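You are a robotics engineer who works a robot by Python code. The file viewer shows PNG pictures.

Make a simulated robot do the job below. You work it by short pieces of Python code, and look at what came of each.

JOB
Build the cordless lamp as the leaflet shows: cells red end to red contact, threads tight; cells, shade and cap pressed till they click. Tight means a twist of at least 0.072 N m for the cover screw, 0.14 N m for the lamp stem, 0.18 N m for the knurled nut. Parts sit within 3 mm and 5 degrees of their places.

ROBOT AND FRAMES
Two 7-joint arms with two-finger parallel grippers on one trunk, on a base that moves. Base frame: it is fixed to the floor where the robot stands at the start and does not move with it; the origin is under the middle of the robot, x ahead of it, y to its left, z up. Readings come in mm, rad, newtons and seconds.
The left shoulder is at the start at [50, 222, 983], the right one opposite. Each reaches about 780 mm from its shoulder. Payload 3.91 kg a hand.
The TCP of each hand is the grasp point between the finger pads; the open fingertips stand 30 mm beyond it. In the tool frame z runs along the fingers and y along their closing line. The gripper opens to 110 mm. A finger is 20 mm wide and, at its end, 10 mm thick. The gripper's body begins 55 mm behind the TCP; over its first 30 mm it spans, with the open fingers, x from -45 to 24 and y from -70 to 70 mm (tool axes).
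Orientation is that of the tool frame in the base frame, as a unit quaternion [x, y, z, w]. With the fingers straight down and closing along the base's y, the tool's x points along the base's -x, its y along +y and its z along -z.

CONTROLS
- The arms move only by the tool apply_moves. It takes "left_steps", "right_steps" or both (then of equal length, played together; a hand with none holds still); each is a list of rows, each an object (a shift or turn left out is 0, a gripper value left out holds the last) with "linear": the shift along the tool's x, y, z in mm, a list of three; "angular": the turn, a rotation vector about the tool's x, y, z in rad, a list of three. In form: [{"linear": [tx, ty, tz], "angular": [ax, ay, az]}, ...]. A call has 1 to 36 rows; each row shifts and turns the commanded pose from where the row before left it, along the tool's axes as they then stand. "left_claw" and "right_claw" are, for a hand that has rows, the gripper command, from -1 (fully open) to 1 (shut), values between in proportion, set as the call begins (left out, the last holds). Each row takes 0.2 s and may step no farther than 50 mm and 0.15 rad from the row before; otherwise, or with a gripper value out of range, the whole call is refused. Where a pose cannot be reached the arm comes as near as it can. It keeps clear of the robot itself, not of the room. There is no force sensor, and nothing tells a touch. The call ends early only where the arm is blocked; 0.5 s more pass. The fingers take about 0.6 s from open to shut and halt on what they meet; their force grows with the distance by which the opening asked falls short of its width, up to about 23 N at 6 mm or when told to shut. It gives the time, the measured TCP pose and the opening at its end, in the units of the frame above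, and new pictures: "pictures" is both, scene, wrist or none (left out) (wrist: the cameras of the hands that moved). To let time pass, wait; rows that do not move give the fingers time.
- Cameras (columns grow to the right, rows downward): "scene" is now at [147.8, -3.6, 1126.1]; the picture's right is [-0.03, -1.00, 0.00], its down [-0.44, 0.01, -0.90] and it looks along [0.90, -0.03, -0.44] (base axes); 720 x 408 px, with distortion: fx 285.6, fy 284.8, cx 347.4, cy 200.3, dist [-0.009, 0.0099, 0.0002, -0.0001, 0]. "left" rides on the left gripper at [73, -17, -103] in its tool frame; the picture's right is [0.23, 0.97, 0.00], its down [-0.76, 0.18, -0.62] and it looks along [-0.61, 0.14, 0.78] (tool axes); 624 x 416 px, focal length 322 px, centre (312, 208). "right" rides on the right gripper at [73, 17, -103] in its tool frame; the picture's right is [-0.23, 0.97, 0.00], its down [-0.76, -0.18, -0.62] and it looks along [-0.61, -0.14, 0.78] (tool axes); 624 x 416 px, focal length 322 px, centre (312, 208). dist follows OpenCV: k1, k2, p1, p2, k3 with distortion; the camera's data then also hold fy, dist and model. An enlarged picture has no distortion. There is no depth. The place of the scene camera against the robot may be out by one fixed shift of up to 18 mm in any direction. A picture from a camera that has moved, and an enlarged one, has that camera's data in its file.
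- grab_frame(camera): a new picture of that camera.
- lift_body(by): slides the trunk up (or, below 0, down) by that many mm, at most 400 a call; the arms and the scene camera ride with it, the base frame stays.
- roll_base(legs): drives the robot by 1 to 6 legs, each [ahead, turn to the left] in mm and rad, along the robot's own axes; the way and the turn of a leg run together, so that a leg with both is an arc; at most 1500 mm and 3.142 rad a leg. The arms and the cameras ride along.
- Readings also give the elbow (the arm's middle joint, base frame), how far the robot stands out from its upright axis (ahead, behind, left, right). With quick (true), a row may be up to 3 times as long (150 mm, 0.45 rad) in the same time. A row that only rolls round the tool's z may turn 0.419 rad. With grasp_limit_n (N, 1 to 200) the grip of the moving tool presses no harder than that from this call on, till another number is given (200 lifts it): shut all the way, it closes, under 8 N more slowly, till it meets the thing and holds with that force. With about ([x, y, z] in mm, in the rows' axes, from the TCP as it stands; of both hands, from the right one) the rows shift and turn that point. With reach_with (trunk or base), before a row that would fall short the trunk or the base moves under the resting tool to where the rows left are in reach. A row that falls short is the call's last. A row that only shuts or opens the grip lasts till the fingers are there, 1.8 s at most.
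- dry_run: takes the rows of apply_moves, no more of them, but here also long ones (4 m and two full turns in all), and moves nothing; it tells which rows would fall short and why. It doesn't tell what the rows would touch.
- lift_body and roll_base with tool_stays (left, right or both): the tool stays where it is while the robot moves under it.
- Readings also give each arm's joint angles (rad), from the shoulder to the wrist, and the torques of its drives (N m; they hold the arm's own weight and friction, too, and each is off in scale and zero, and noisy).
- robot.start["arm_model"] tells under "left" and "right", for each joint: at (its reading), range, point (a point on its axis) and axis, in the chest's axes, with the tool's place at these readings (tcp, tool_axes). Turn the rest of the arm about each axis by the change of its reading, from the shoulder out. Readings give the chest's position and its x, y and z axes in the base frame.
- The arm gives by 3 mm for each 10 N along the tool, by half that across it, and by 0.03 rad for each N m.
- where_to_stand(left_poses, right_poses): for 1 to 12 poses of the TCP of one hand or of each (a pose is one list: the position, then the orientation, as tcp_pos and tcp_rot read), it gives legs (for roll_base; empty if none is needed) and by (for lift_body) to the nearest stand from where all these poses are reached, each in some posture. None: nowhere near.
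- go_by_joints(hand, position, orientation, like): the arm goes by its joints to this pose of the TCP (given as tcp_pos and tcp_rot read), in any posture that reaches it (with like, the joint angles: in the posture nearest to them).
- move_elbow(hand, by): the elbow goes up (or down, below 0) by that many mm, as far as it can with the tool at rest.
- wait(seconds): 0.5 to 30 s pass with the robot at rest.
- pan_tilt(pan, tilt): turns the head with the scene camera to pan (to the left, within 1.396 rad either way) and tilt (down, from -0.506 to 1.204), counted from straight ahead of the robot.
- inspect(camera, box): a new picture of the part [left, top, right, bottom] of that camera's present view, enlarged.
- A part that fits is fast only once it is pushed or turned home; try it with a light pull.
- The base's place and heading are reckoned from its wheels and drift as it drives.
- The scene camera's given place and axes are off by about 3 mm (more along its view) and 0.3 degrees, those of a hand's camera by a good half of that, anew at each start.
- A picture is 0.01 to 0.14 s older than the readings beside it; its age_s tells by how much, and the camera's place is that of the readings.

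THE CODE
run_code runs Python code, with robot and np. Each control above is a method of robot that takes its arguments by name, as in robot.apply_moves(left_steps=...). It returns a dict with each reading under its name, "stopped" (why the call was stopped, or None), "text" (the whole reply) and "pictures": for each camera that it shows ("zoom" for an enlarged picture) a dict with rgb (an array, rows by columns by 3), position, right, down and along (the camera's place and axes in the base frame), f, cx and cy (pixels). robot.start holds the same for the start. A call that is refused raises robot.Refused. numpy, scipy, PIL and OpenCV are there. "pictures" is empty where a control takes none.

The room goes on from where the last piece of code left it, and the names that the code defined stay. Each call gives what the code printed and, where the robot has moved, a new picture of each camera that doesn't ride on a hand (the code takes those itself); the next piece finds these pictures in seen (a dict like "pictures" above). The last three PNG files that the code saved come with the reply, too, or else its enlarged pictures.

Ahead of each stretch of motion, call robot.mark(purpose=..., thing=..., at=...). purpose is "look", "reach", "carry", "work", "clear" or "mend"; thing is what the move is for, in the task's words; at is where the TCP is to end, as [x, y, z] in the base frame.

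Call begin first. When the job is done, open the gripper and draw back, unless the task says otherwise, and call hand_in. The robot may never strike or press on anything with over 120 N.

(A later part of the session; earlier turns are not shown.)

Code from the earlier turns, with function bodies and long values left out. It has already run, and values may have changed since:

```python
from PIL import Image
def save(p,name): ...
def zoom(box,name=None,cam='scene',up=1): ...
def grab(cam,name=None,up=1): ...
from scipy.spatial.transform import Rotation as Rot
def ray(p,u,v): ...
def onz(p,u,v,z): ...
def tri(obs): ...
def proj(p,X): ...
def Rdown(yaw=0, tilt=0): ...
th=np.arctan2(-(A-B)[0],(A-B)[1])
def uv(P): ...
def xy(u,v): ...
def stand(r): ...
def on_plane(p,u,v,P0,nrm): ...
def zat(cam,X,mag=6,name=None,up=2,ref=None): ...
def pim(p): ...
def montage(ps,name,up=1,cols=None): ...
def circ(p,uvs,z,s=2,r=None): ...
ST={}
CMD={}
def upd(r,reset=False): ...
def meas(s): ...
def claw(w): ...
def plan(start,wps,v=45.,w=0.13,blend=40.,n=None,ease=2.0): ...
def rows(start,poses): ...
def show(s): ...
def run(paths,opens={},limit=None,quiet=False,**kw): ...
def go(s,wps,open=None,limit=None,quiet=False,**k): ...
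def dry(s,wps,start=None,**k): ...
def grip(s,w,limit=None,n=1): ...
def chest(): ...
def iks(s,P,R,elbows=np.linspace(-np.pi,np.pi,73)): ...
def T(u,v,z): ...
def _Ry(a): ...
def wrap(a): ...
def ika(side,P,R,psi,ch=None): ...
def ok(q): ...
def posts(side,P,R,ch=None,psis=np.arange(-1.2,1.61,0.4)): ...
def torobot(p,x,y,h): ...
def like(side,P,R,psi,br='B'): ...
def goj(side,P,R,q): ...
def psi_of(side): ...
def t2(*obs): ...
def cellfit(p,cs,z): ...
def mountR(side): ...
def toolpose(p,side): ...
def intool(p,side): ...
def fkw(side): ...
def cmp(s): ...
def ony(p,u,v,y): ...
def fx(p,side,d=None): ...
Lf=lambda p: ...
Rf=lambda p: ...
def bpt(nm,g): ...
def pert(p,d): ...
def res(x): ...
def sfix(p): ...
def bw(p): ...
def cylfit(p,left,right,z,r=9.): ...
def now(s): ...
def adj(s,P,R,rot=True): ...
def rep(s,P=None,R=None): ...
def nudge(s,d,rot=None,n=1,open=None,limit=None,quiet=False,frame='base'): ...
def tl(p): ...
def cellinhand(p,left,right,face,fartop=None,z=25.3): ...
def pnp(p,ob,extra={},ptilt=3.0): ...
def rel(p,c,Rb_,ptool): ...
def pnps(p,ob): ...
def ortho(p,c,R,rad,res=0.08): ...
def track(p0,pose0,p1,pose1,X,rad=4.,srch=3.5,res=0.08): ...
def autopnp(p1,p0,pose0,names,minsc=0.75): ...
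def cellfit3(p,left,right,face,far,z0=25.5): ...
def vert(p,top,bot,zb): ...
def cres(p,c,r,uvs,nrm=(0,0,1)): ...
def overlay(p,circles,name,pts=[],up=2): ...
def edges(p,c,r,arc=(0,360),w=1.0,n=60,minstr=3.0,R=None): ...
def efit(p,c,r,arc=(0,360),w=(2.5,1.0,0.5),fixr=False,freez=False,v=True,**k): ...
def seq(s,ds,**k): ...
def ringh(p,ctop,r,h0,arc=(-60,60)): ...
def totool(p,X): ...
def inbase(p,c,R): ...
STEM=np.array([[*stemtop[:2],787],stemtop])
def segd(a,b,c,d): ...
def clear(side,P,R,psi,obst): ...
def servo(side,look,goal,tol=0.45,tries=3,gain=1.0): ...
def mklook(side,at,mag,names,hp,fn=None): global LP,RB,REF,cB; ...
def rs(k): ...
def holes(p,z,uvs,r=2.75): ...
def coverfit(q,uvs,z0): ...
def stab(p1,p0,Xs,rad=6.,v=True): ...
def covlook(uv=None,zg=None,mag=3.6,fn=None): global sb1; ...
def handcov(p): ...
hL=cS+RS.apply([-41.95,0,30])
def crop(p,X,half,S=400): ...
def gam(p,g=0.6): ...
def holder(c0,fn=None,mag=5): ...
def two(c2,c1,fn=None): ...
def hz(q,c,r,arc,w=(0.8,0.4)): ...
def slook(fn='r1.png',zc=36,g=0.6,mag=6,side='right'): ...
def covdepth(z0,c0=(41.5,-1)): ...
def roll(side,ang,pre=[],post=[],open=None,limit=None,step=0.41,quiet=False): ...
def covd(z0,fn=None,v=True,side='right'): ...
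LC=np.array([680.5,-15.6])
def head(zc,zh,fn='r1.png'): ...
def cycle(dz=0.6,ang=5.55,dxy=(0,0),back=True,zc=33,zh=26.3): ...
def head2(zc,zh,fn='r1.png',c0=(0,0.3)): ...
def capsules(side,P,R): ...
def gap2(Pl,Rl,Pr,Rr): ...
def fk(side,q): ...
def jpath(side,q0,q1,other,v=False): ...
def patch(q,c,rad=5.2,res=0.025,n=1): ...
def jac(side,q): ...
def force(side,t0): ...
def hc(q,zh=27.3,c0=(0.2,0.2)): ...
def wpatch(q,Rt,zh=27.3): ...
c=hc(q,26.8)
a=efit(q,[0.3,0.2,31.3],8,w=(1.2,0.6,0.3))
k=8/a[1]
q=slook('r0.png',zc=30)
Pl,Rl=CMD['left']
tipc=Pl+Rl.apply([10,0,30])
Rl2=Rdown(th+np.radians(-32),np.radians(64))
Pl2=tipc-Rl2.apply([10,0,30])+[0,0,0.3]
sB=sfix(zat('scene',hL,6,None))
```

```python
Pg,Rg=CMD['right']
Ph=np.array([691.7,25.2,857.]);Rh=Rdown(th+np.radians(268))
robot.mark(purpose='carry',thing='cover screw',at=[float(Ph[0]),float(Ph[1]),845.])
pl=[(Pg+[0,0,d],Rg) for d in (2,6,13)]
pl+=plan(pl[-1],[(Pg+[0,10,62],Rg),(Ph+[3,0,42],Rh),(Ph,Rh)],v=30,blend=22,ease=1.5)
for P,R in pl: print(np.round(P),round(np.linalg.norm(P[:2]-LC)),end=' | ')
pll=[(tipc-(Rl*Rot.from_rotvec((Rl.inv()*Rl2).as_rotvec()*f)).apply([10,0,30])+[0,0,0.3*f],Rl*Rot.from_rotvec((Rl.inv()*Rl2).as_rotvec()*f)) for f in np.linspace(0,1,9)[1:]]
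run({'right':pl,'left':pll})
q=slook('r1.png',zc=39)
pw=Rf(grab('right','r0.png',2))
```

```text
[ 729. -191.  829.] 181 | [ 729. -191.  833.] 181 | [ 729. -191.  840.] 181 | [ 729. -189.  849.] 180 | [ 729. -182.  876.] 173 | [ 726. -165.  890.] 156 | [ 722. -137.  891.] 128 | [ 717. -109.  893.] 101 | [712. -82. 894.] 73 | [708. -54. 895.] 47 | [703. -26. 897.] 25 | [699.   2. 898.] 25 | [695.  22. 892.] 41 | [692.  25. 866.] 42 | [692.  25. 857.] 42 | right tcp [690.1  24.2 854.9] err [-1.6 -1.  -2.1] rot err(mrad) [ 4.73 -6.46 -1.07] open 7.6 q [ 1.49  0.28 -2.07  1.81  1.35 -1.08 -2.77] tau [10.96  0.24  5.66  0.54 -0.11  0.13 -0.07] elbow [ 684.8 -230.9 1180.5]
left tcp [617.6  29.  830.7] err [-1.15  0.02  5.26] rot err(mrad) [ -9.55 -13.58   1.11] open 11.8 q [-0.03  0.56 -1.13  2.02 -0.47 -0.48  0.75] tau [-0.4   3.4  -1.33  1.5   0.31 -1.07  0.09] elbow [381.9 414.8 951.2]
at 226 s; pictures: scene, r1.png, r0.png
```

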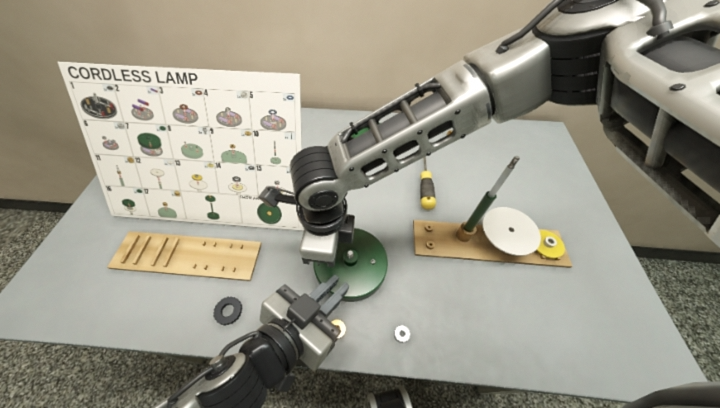

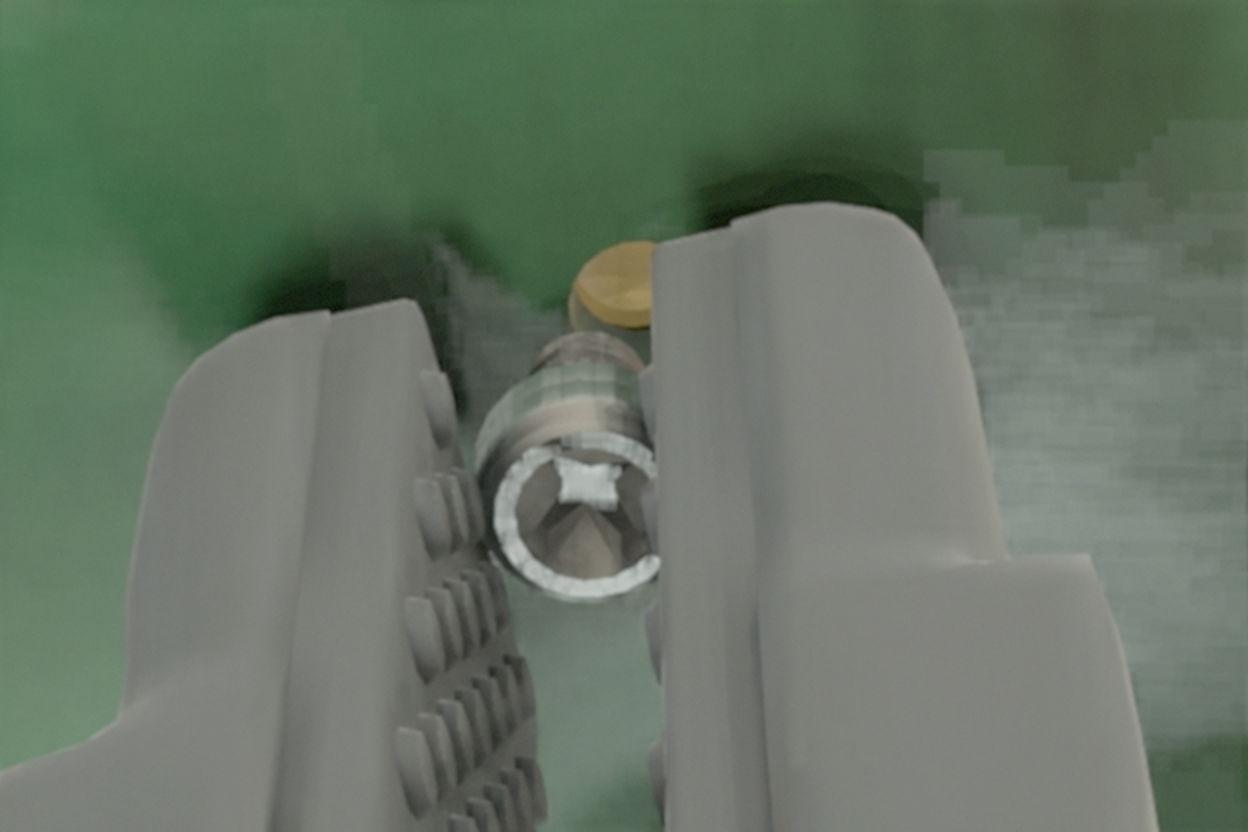

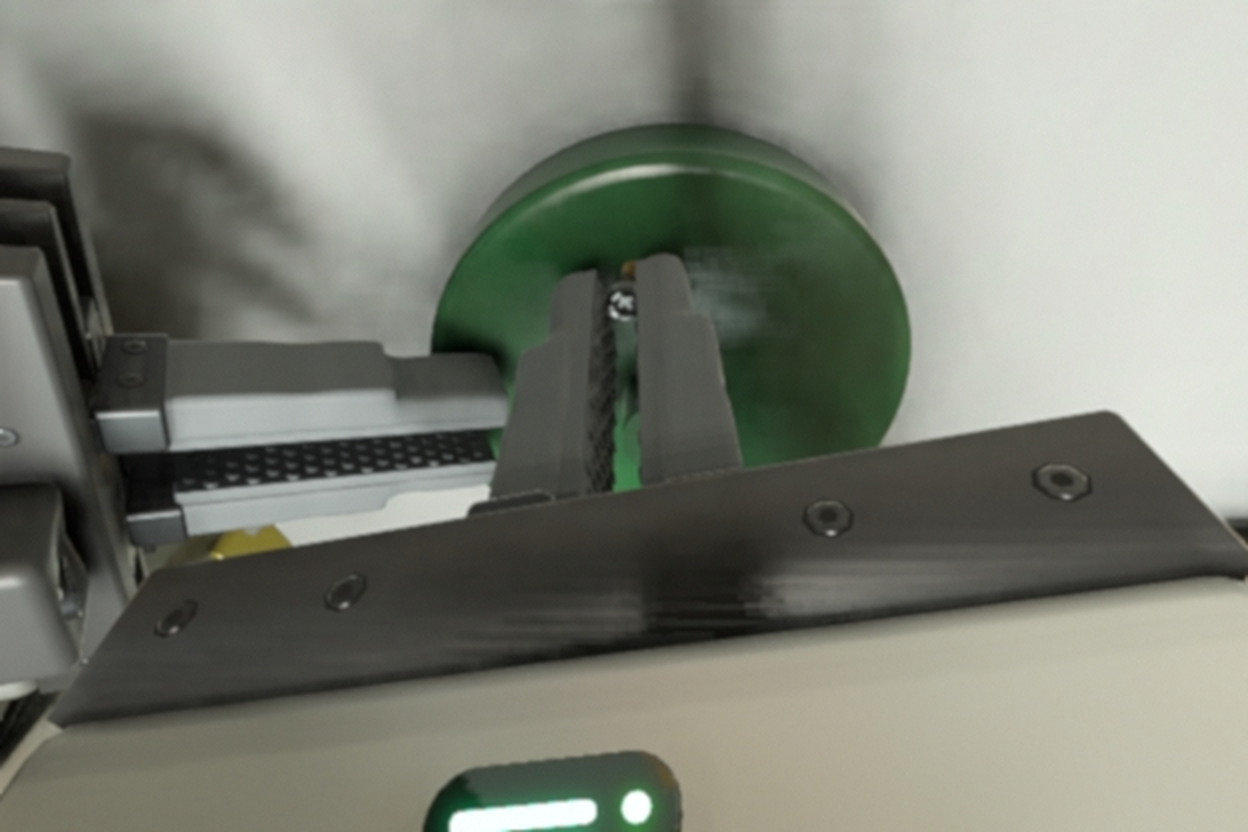

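```python
def lside(X,fn='l0.png',mag=6,g=0.6):
    l=Lf(zat('left',X,mag,None))
    Image.fromarray((255*(np.asarray(pim(l).resize((1248,832),Image.LANCZOS))/255.)**g).astype(np.uint8)).save(fn);return l
l1=lside(np.array([692,25,816.]))
for z in (44,45,46): print(z,onz(q,639/2,305/2,z))
print('head',hc(q,26.8))
pwt=tl(pw);rim=efit(pwt,[-41.5,3,47],69,arc=(205,300),w=(4,2,1),n=200,fixr=True);rim=efit(pwt,rim[0],69,arc=[(235,300),(55,90)],w=(2,1),n=300);overlay(pwt,[rim],'r0.png')
print(pwt['position'][2]+(47-pwt['position'][2])*69/rim[1]-2)
```

```text
44 [ 0.74  2.42 44.  ]
45 [ 0.26  2.32 45.  ]
46 [-0.21  2.23 46.  ]
head [ 0.77  0.2  26.8 ]
efit [-41.84   2.98  47.  ] r 69 n 22 inl 18 med 0.7
efit [-42.49   3.23  47.  ] r 69.531 n 61 inl 53 med 0.37
43.83044569854033
at 226 s; pictures: l0.png, r0.png
```

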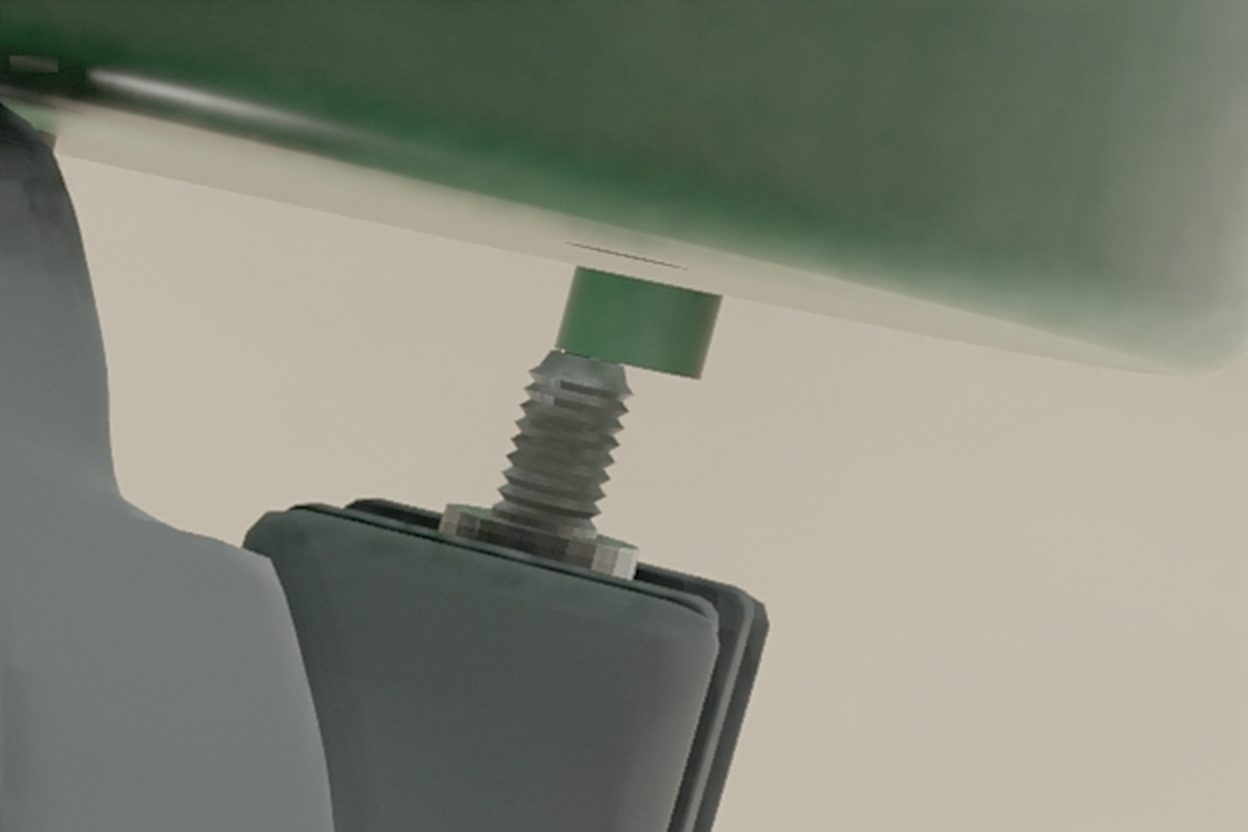

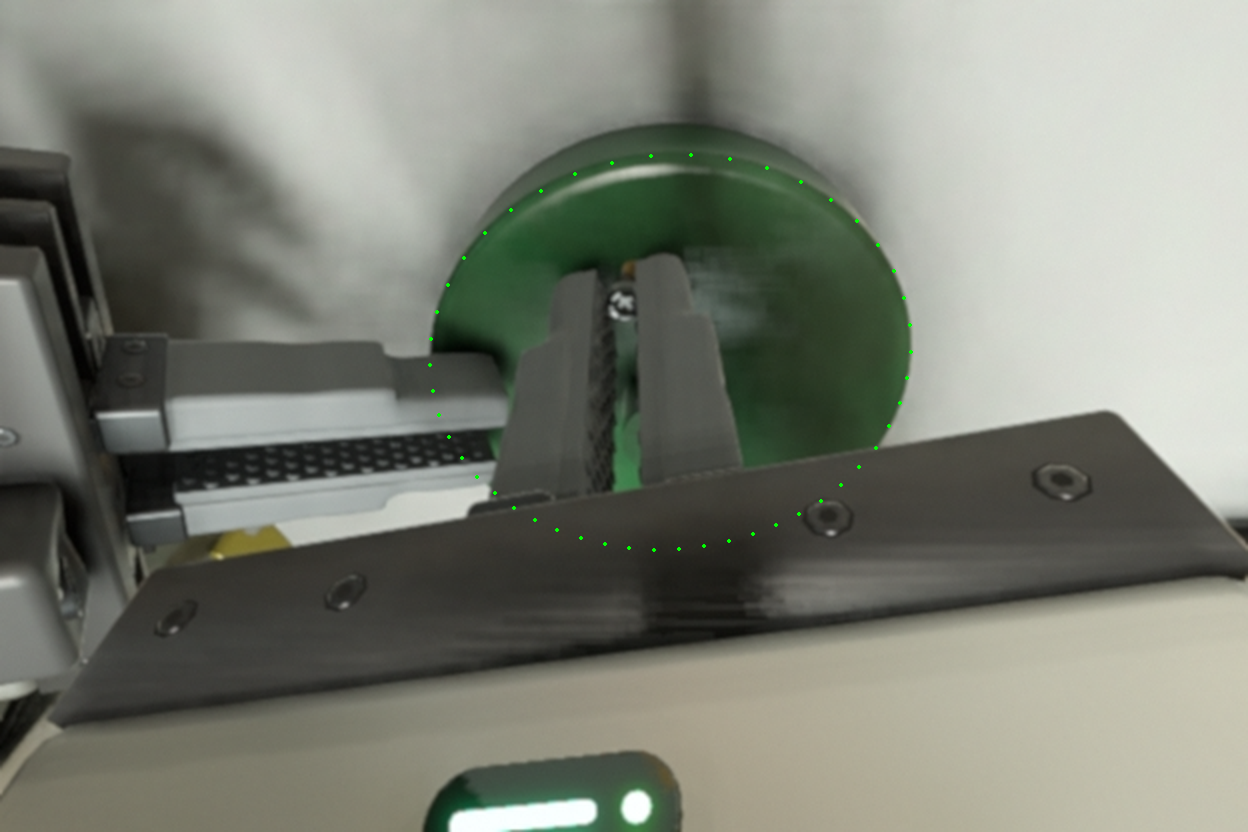

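```python
nudge('right',[0,2.1,3.8],n=2,frame='tool')
q=slook('r1.png',zc=36);l1=lside(np.array([692,25,814.]))
```

```text
right tcp [693.1  23.5 851.3] err [-0.6  -1.07 -1.9 ] rot err(mrad) [ 4.73 -6.46 -1.07] open 7.6 q [ 1.49  0.28 -2.08  1.79  1.34 -1.08 -2.78] tau [11.01  0.02  5.91  1.07 -0.15  0.12 -0.09] elbow [ 684.7 -231.2 1177.7]
at 227 s; pictures: scene, r1.png, l0.png
```

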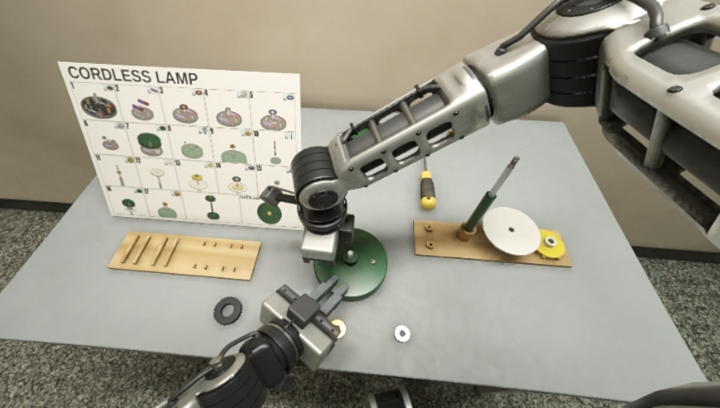

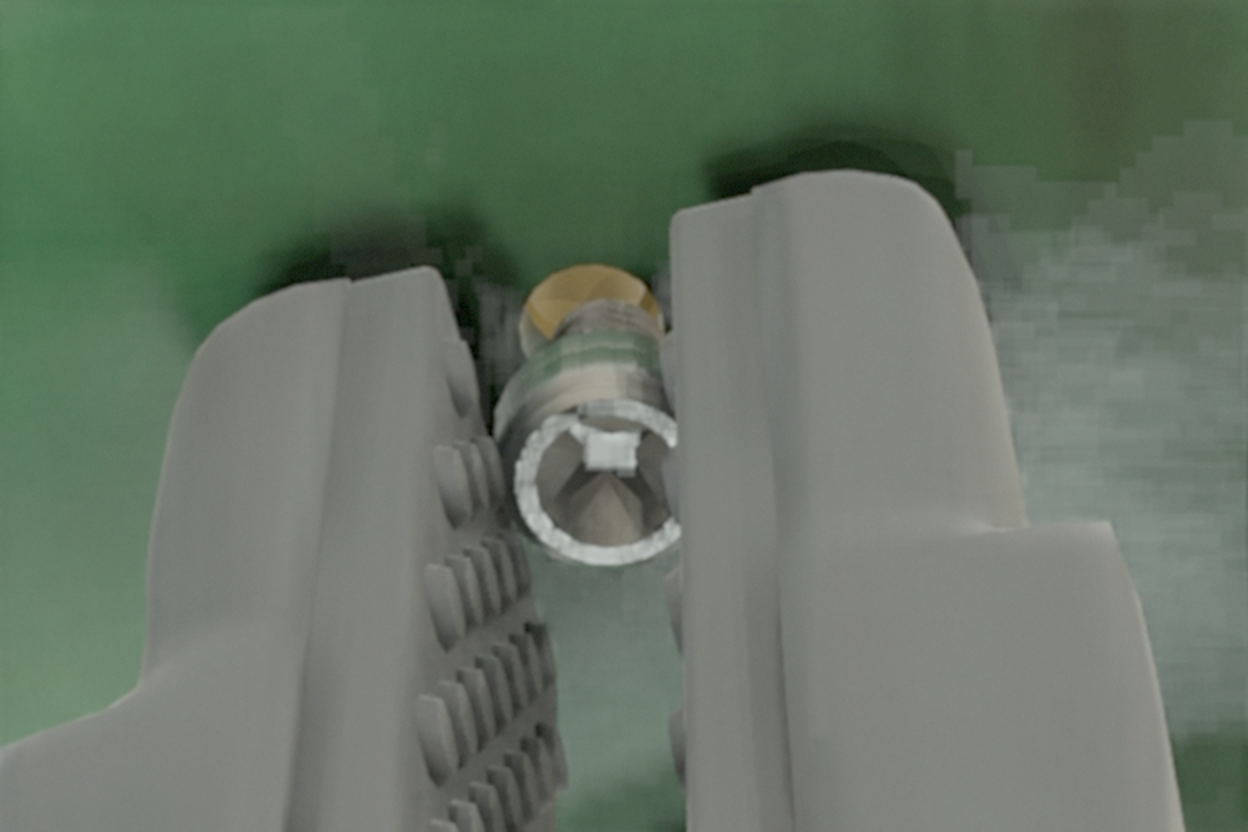

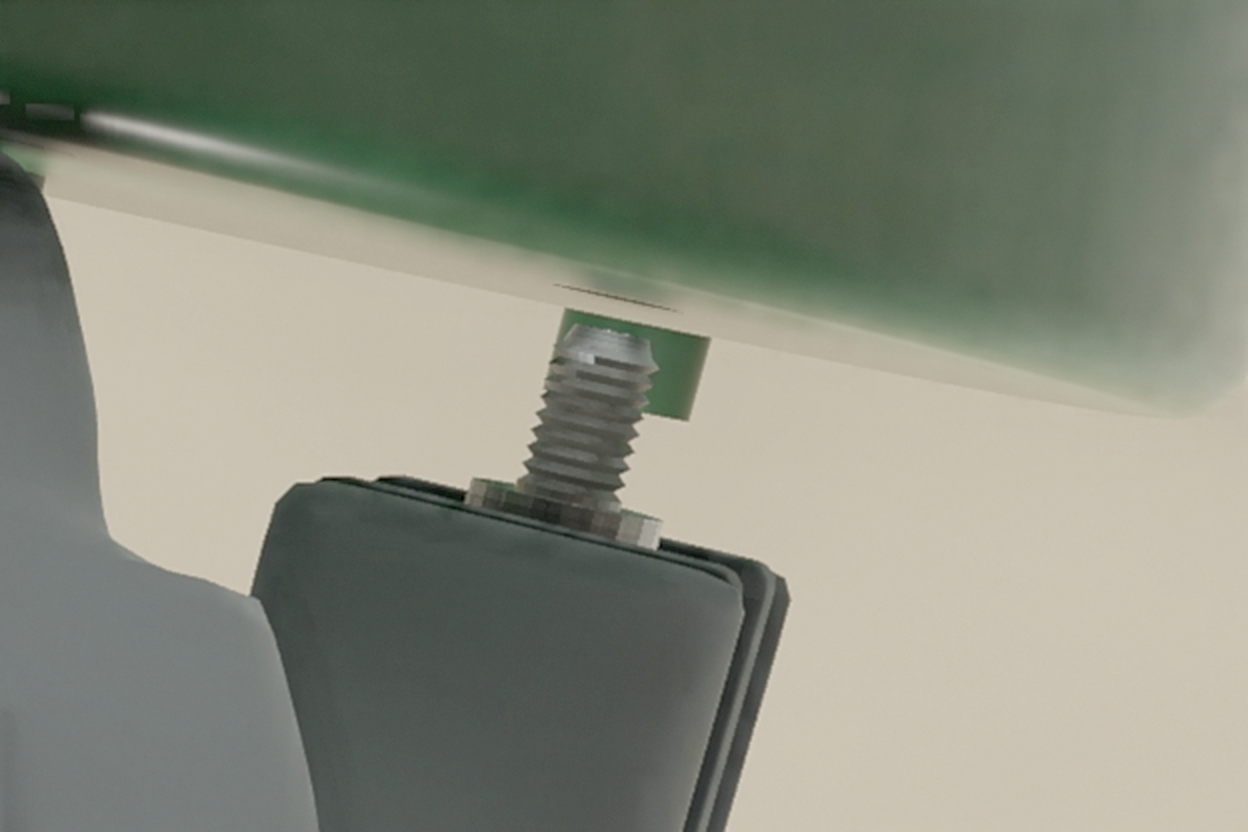

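```python
Rr=CMD['right'][1]
seq('right',[Rr.apply([0.1,-0.55,1.0]),Rr.apply([0.1,-0.55,3.4]),Rr.apply([0.1,-0.55,5.9])])
q=slook('r1.png',zc=36);l1=lside(np.array([692,25,814.]))
```

```text
right tcp [691.6  24.4 845.6] err [-1.61 -0.43 -1.7 ] rot err(mrad) [ 3.54 -4.84 -1.07] open 7.6 q [ 1.47  0.27 -2.08  1.78  1.34 -1.07 -2.78] tau [12.24  0.31  6.51  0.51 -0.31 -0.11  0.01] elbow [ 685.1 -226.6 1177.4]
at 228 s; pictures: scene, r1.png, l0.png
```

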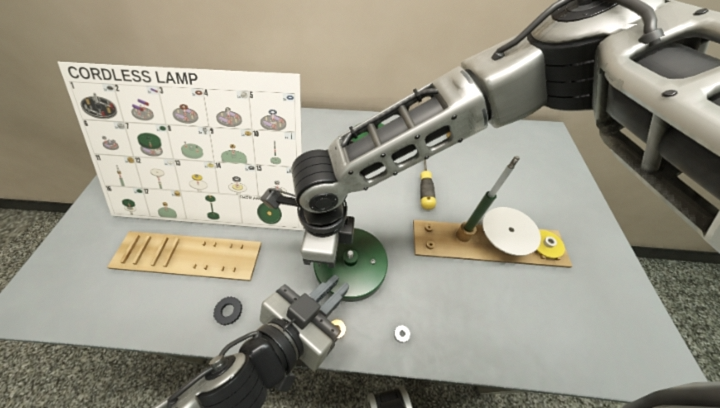

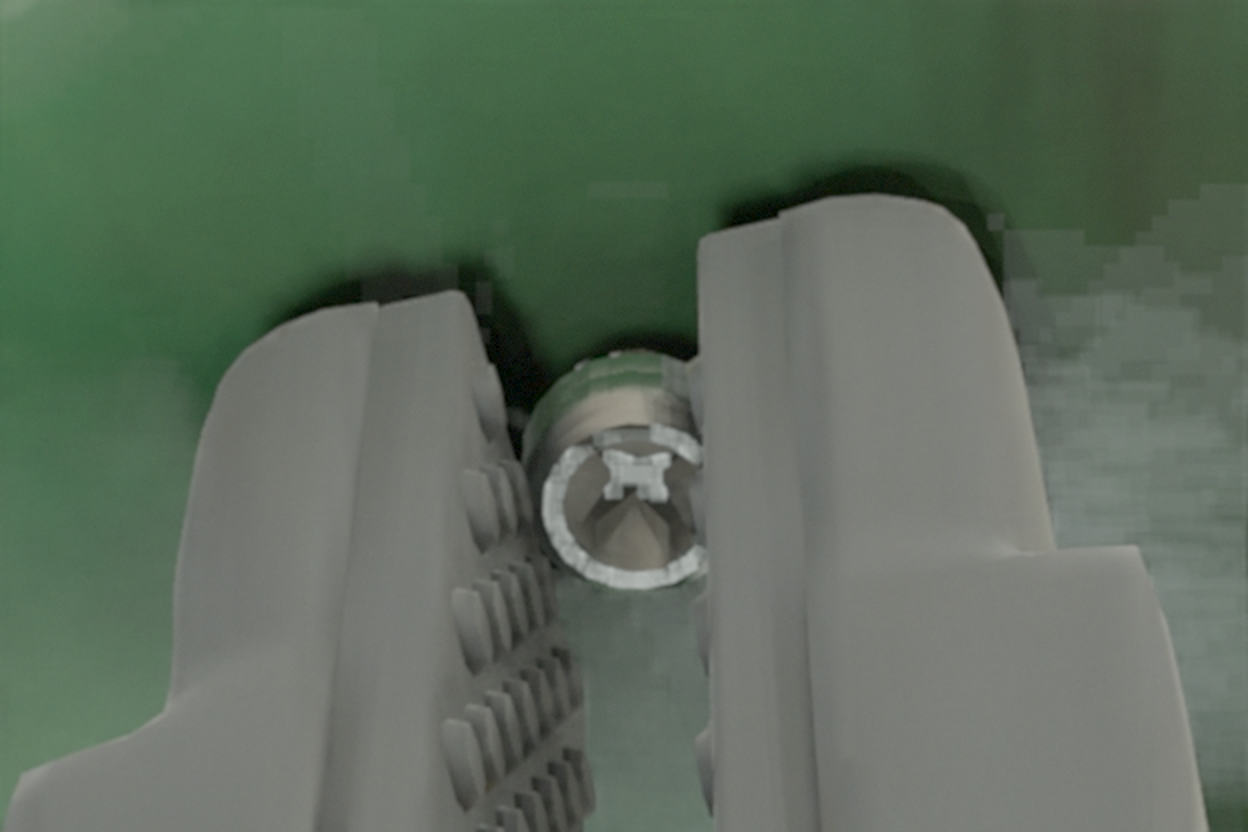

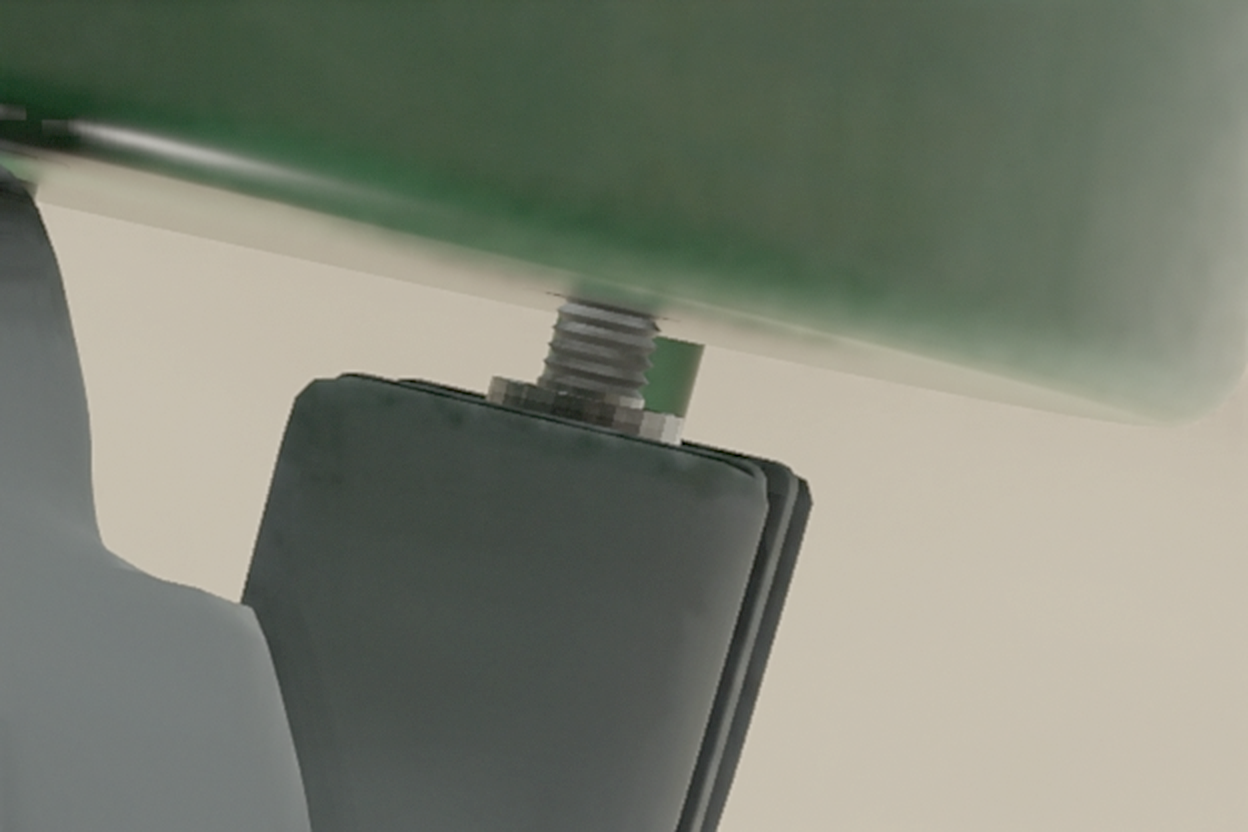

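```python
robot.mark(purpose='work',thing='cover screw',at=[float(x) for x in CMD['right'][0]-[0,0,4]])
roll('right',5.55,pre=[[0,0,1.6]],limit=200)
q=slook('r1.png',zc=36);l1=lside(np.array([692,25,814.]))
show('left')
```

```text
right tcp [692.9  23.2 844.2] err [-0.31 -1.63 -1.5 ] rot err(mrad) [-1.08 -1.68 -2.97] open 7.6 q [ 0.94  0.37 -1.46  1.78  0.97 -1.57  2.54] tau [10.31 -1.53  6.63  3.2  -0.31  0.77 -0.05] elbow [ 626.7 -254.4 1046.3]
left tcp [618.6  27.9 831.1] err [-0.15 -1.08  5.66] rot err(mrad) [-14.63 -12.5   -2.49] open 11.8 q [-0.02  0.56 -1.13  2.02 -0.46 -0.48  0.75] tau [-0.57  3.48 -1.39  1.09  0.34 -1.15  0.11] elbow [385.8 412.9 951.8]
at 231 s; pictures: scene, r1.png, l0.png
```

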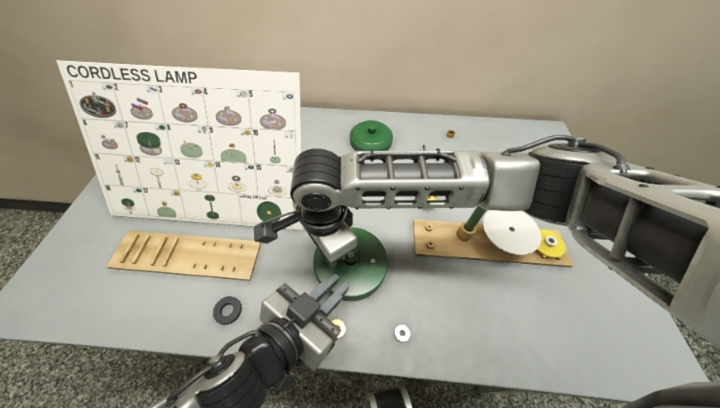

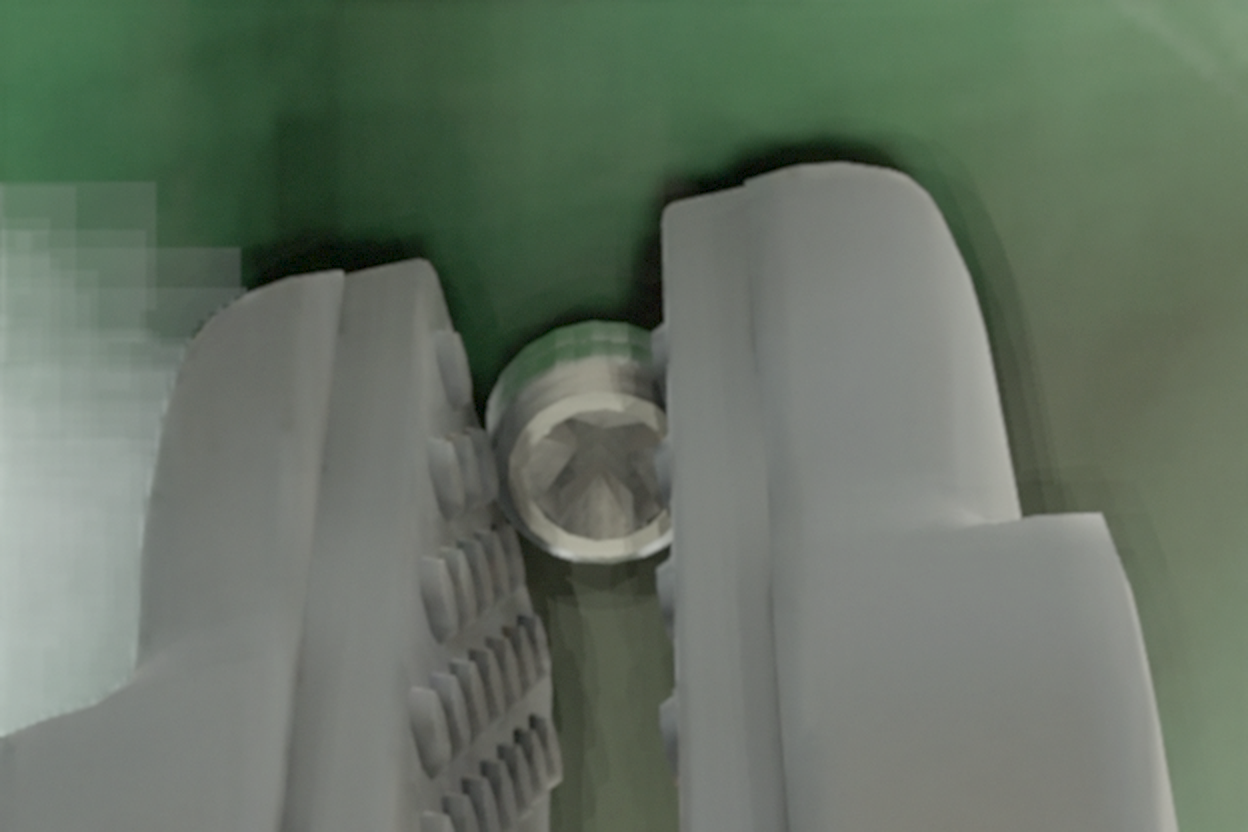

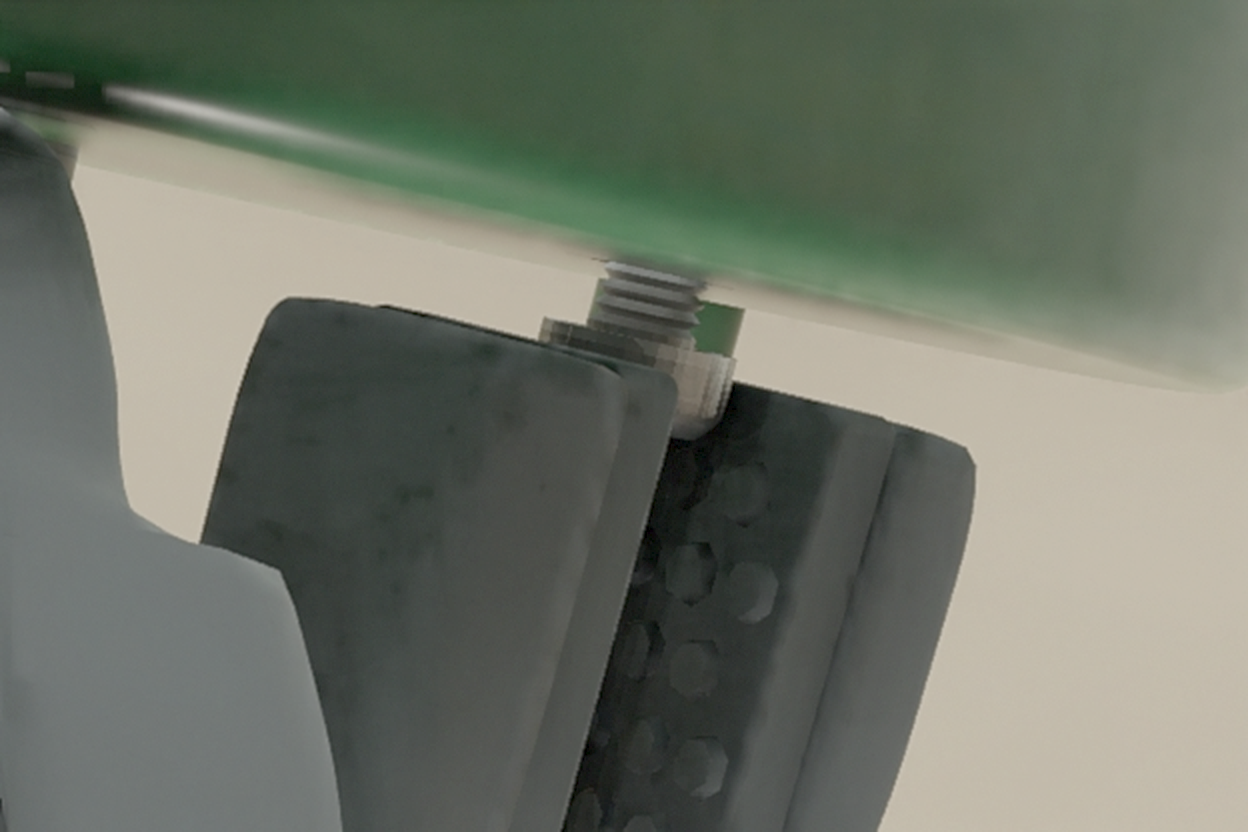

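```python
P,R=CMD['right'];print(psi_of('right'))
print([(psi,clear('right',P,R,psi,STEM)['fore'],clear('right',P,R,psi,STEM)['elbow'],clear('right',P,R,psi,STEM)['upper']) for psi in (-0.8,-0.6,-0.45,-0.3,-0.15,0,0.2)])
sE=sfix(zat('scene',STEM[1]-[0,0,60],3,'s0.png'))
roll('right',-5.55,pre=[[0,0,0]],open=16)
q=slook('r1.png',zc=36);l1=lside(np.array([692,25,814.]));print(hc(q,26.8))
s1=sfix(zat('scene',STEM[1]-[0,0,60],3,None));overlay(s1,[(STEM[1],3.5)],'s1.png')
```

```text
(np.float64(-0.4), np.float64(3.7))
[(-0.8, 79, 60, 75), (-0.6, 51, 31, 46), (-0.45, 36, 15, 30), (-0.3, 31, 10, 25), (-0.15, 41, 20, 35), (0, 60, 41, 56), (0.2, 92, 76, 91)]
right tcp [692.4  24.6 843.3] err [-0.81 -0.23 -2.4 ] rot err(mrad) [ 2.8  -0.43  3.34] open 15.5 q [ 1.49  0.27 -2.09  1.78  1.36 -1.06 -2.79] tau [11.21  1.09  6.32  0.95 -0.12  0.05 -0.02] elbow [ 685.3 -227.9 1177.8]
[-0.13  0.08 26.8 ]
at 235 s; pictures: scene, r1.png, l0.png, s1.png
```

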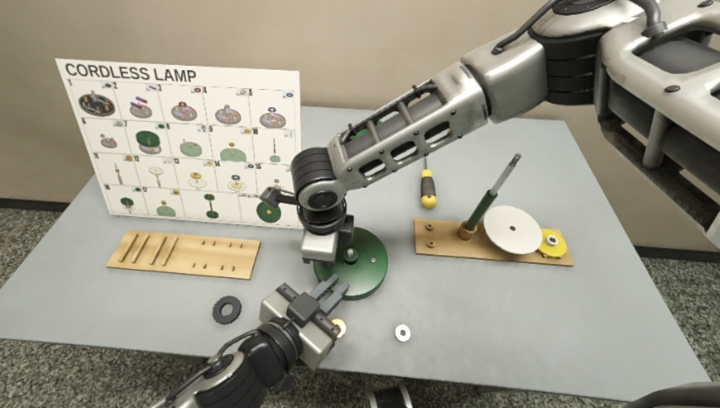

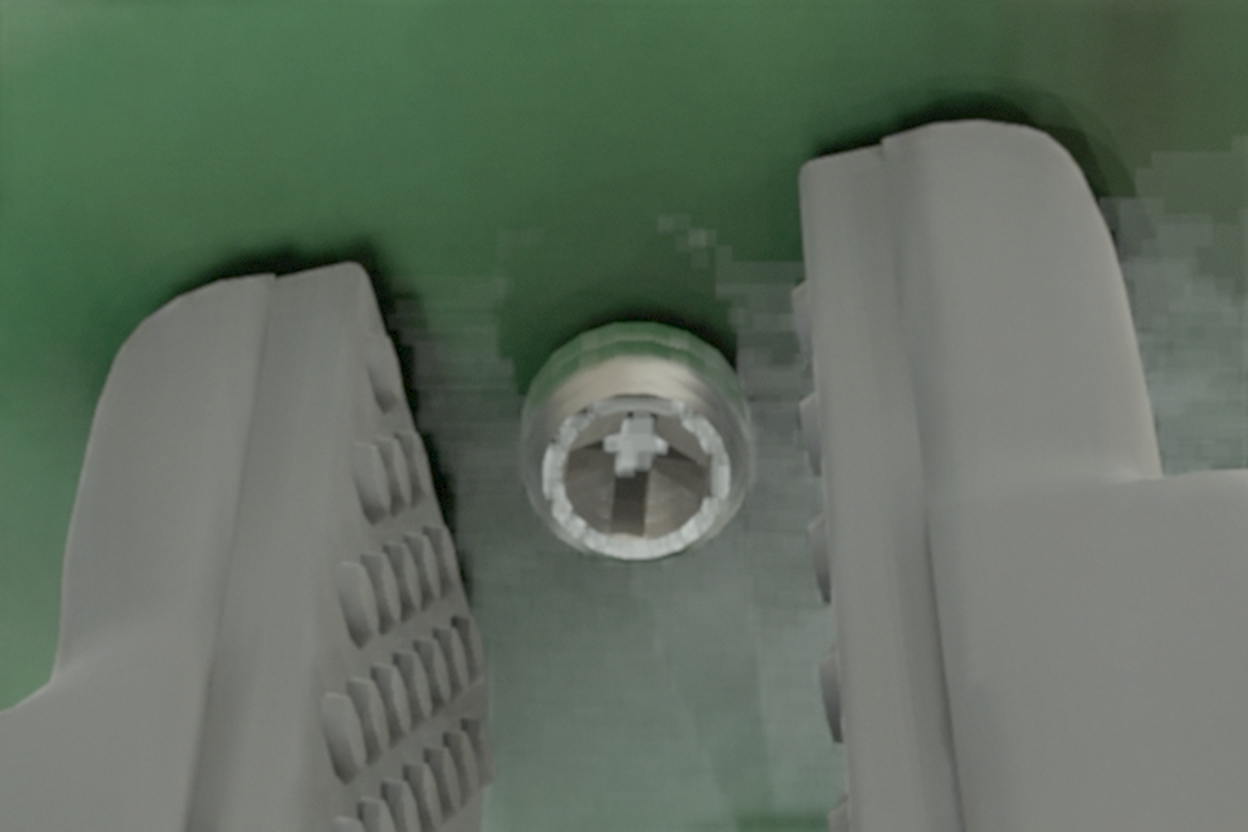

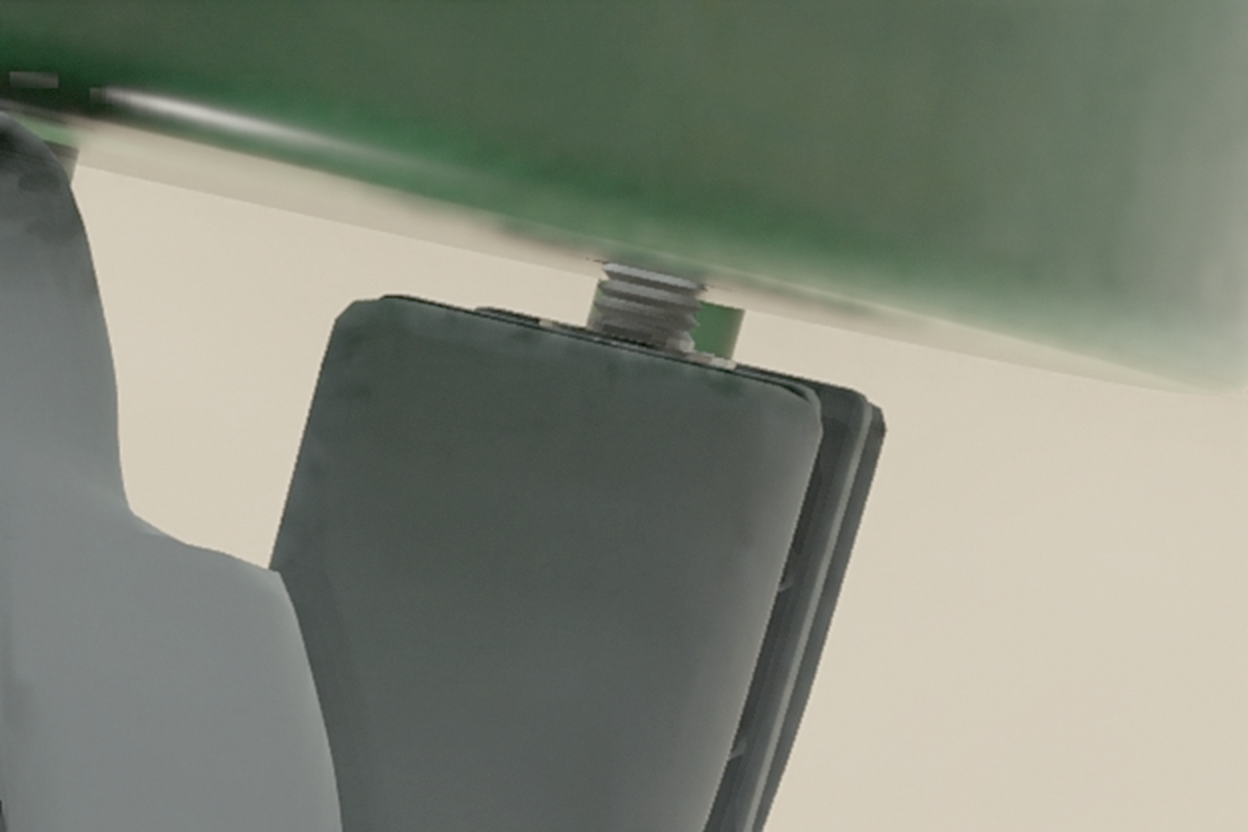

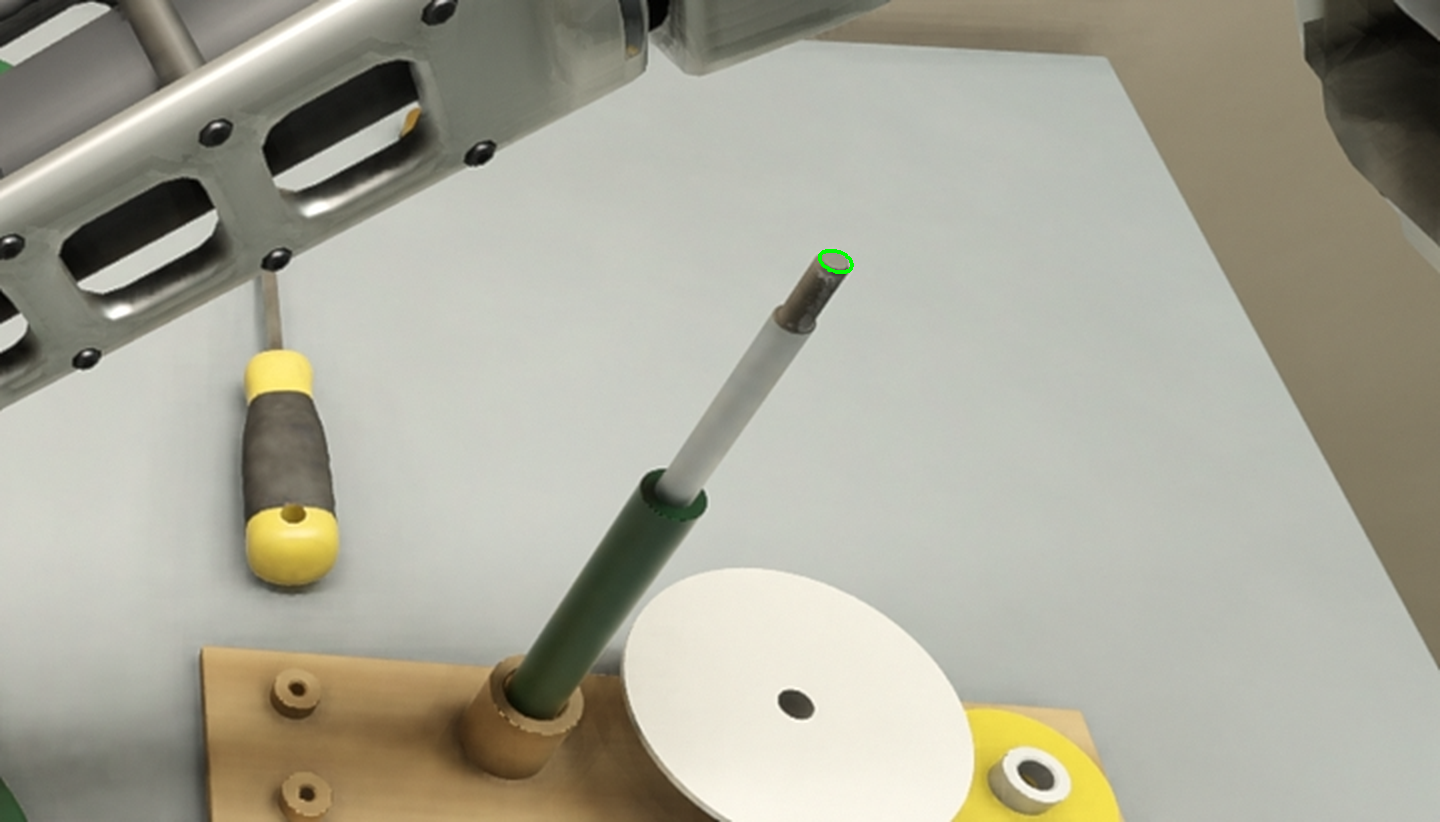

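```python
grip('right',0,limit=200)
t0=np.array(ST['right_joint torques']);z0=meas('right')[0][2]
la=lside(np.array([692,25,814.]),'l1.png')
robot.mark(purpose='work',thing='cover screw (check the grip on it)',at=[float(x) for x in CMD['right'][0]-[0,0,2]])
seq('right',[[0,0,-4],[0,0,-8],[0,0,-11]])
print('force on the world',force('right',t0),'dz',meas('right')[0][2]-z0)
lb=lside(np.array([692,25,814.]),'l0.png')
```

```text
right tcp [692.6  25.  843.8] err [-0.61  0.17 -1.9 ] rot err(mrad) [1.61 1.18 3.34] open 7.4 q [ 1.49  0.26 -2.09  1.78  1.36 -1.06 -2.79] tau [11.75  0.39  6.27  0.61 -0.4   0.41 -0.04] elbow [ 685.3 -227.9 1177.8]
right tcp [692.7  25.1 843.6] err [-0.51  0.27  8.9 ] rot err(mrad) [ 1.93 -6.02  3.34] open 7.3 q [ 1.49  0.26 -2.09  1.78  1.36 -1.06 -2.8 ] tau [ 5.84  0.75  1.18 -1.58 -0.89  0.86 -0.07] elbow [ 686.4 -225.8 1177.6]
force on the world [  3.21   2.45 -23.58] dz -0.1999999999999318
at 237 s; pictures: scene, l1.png, l0.png
```

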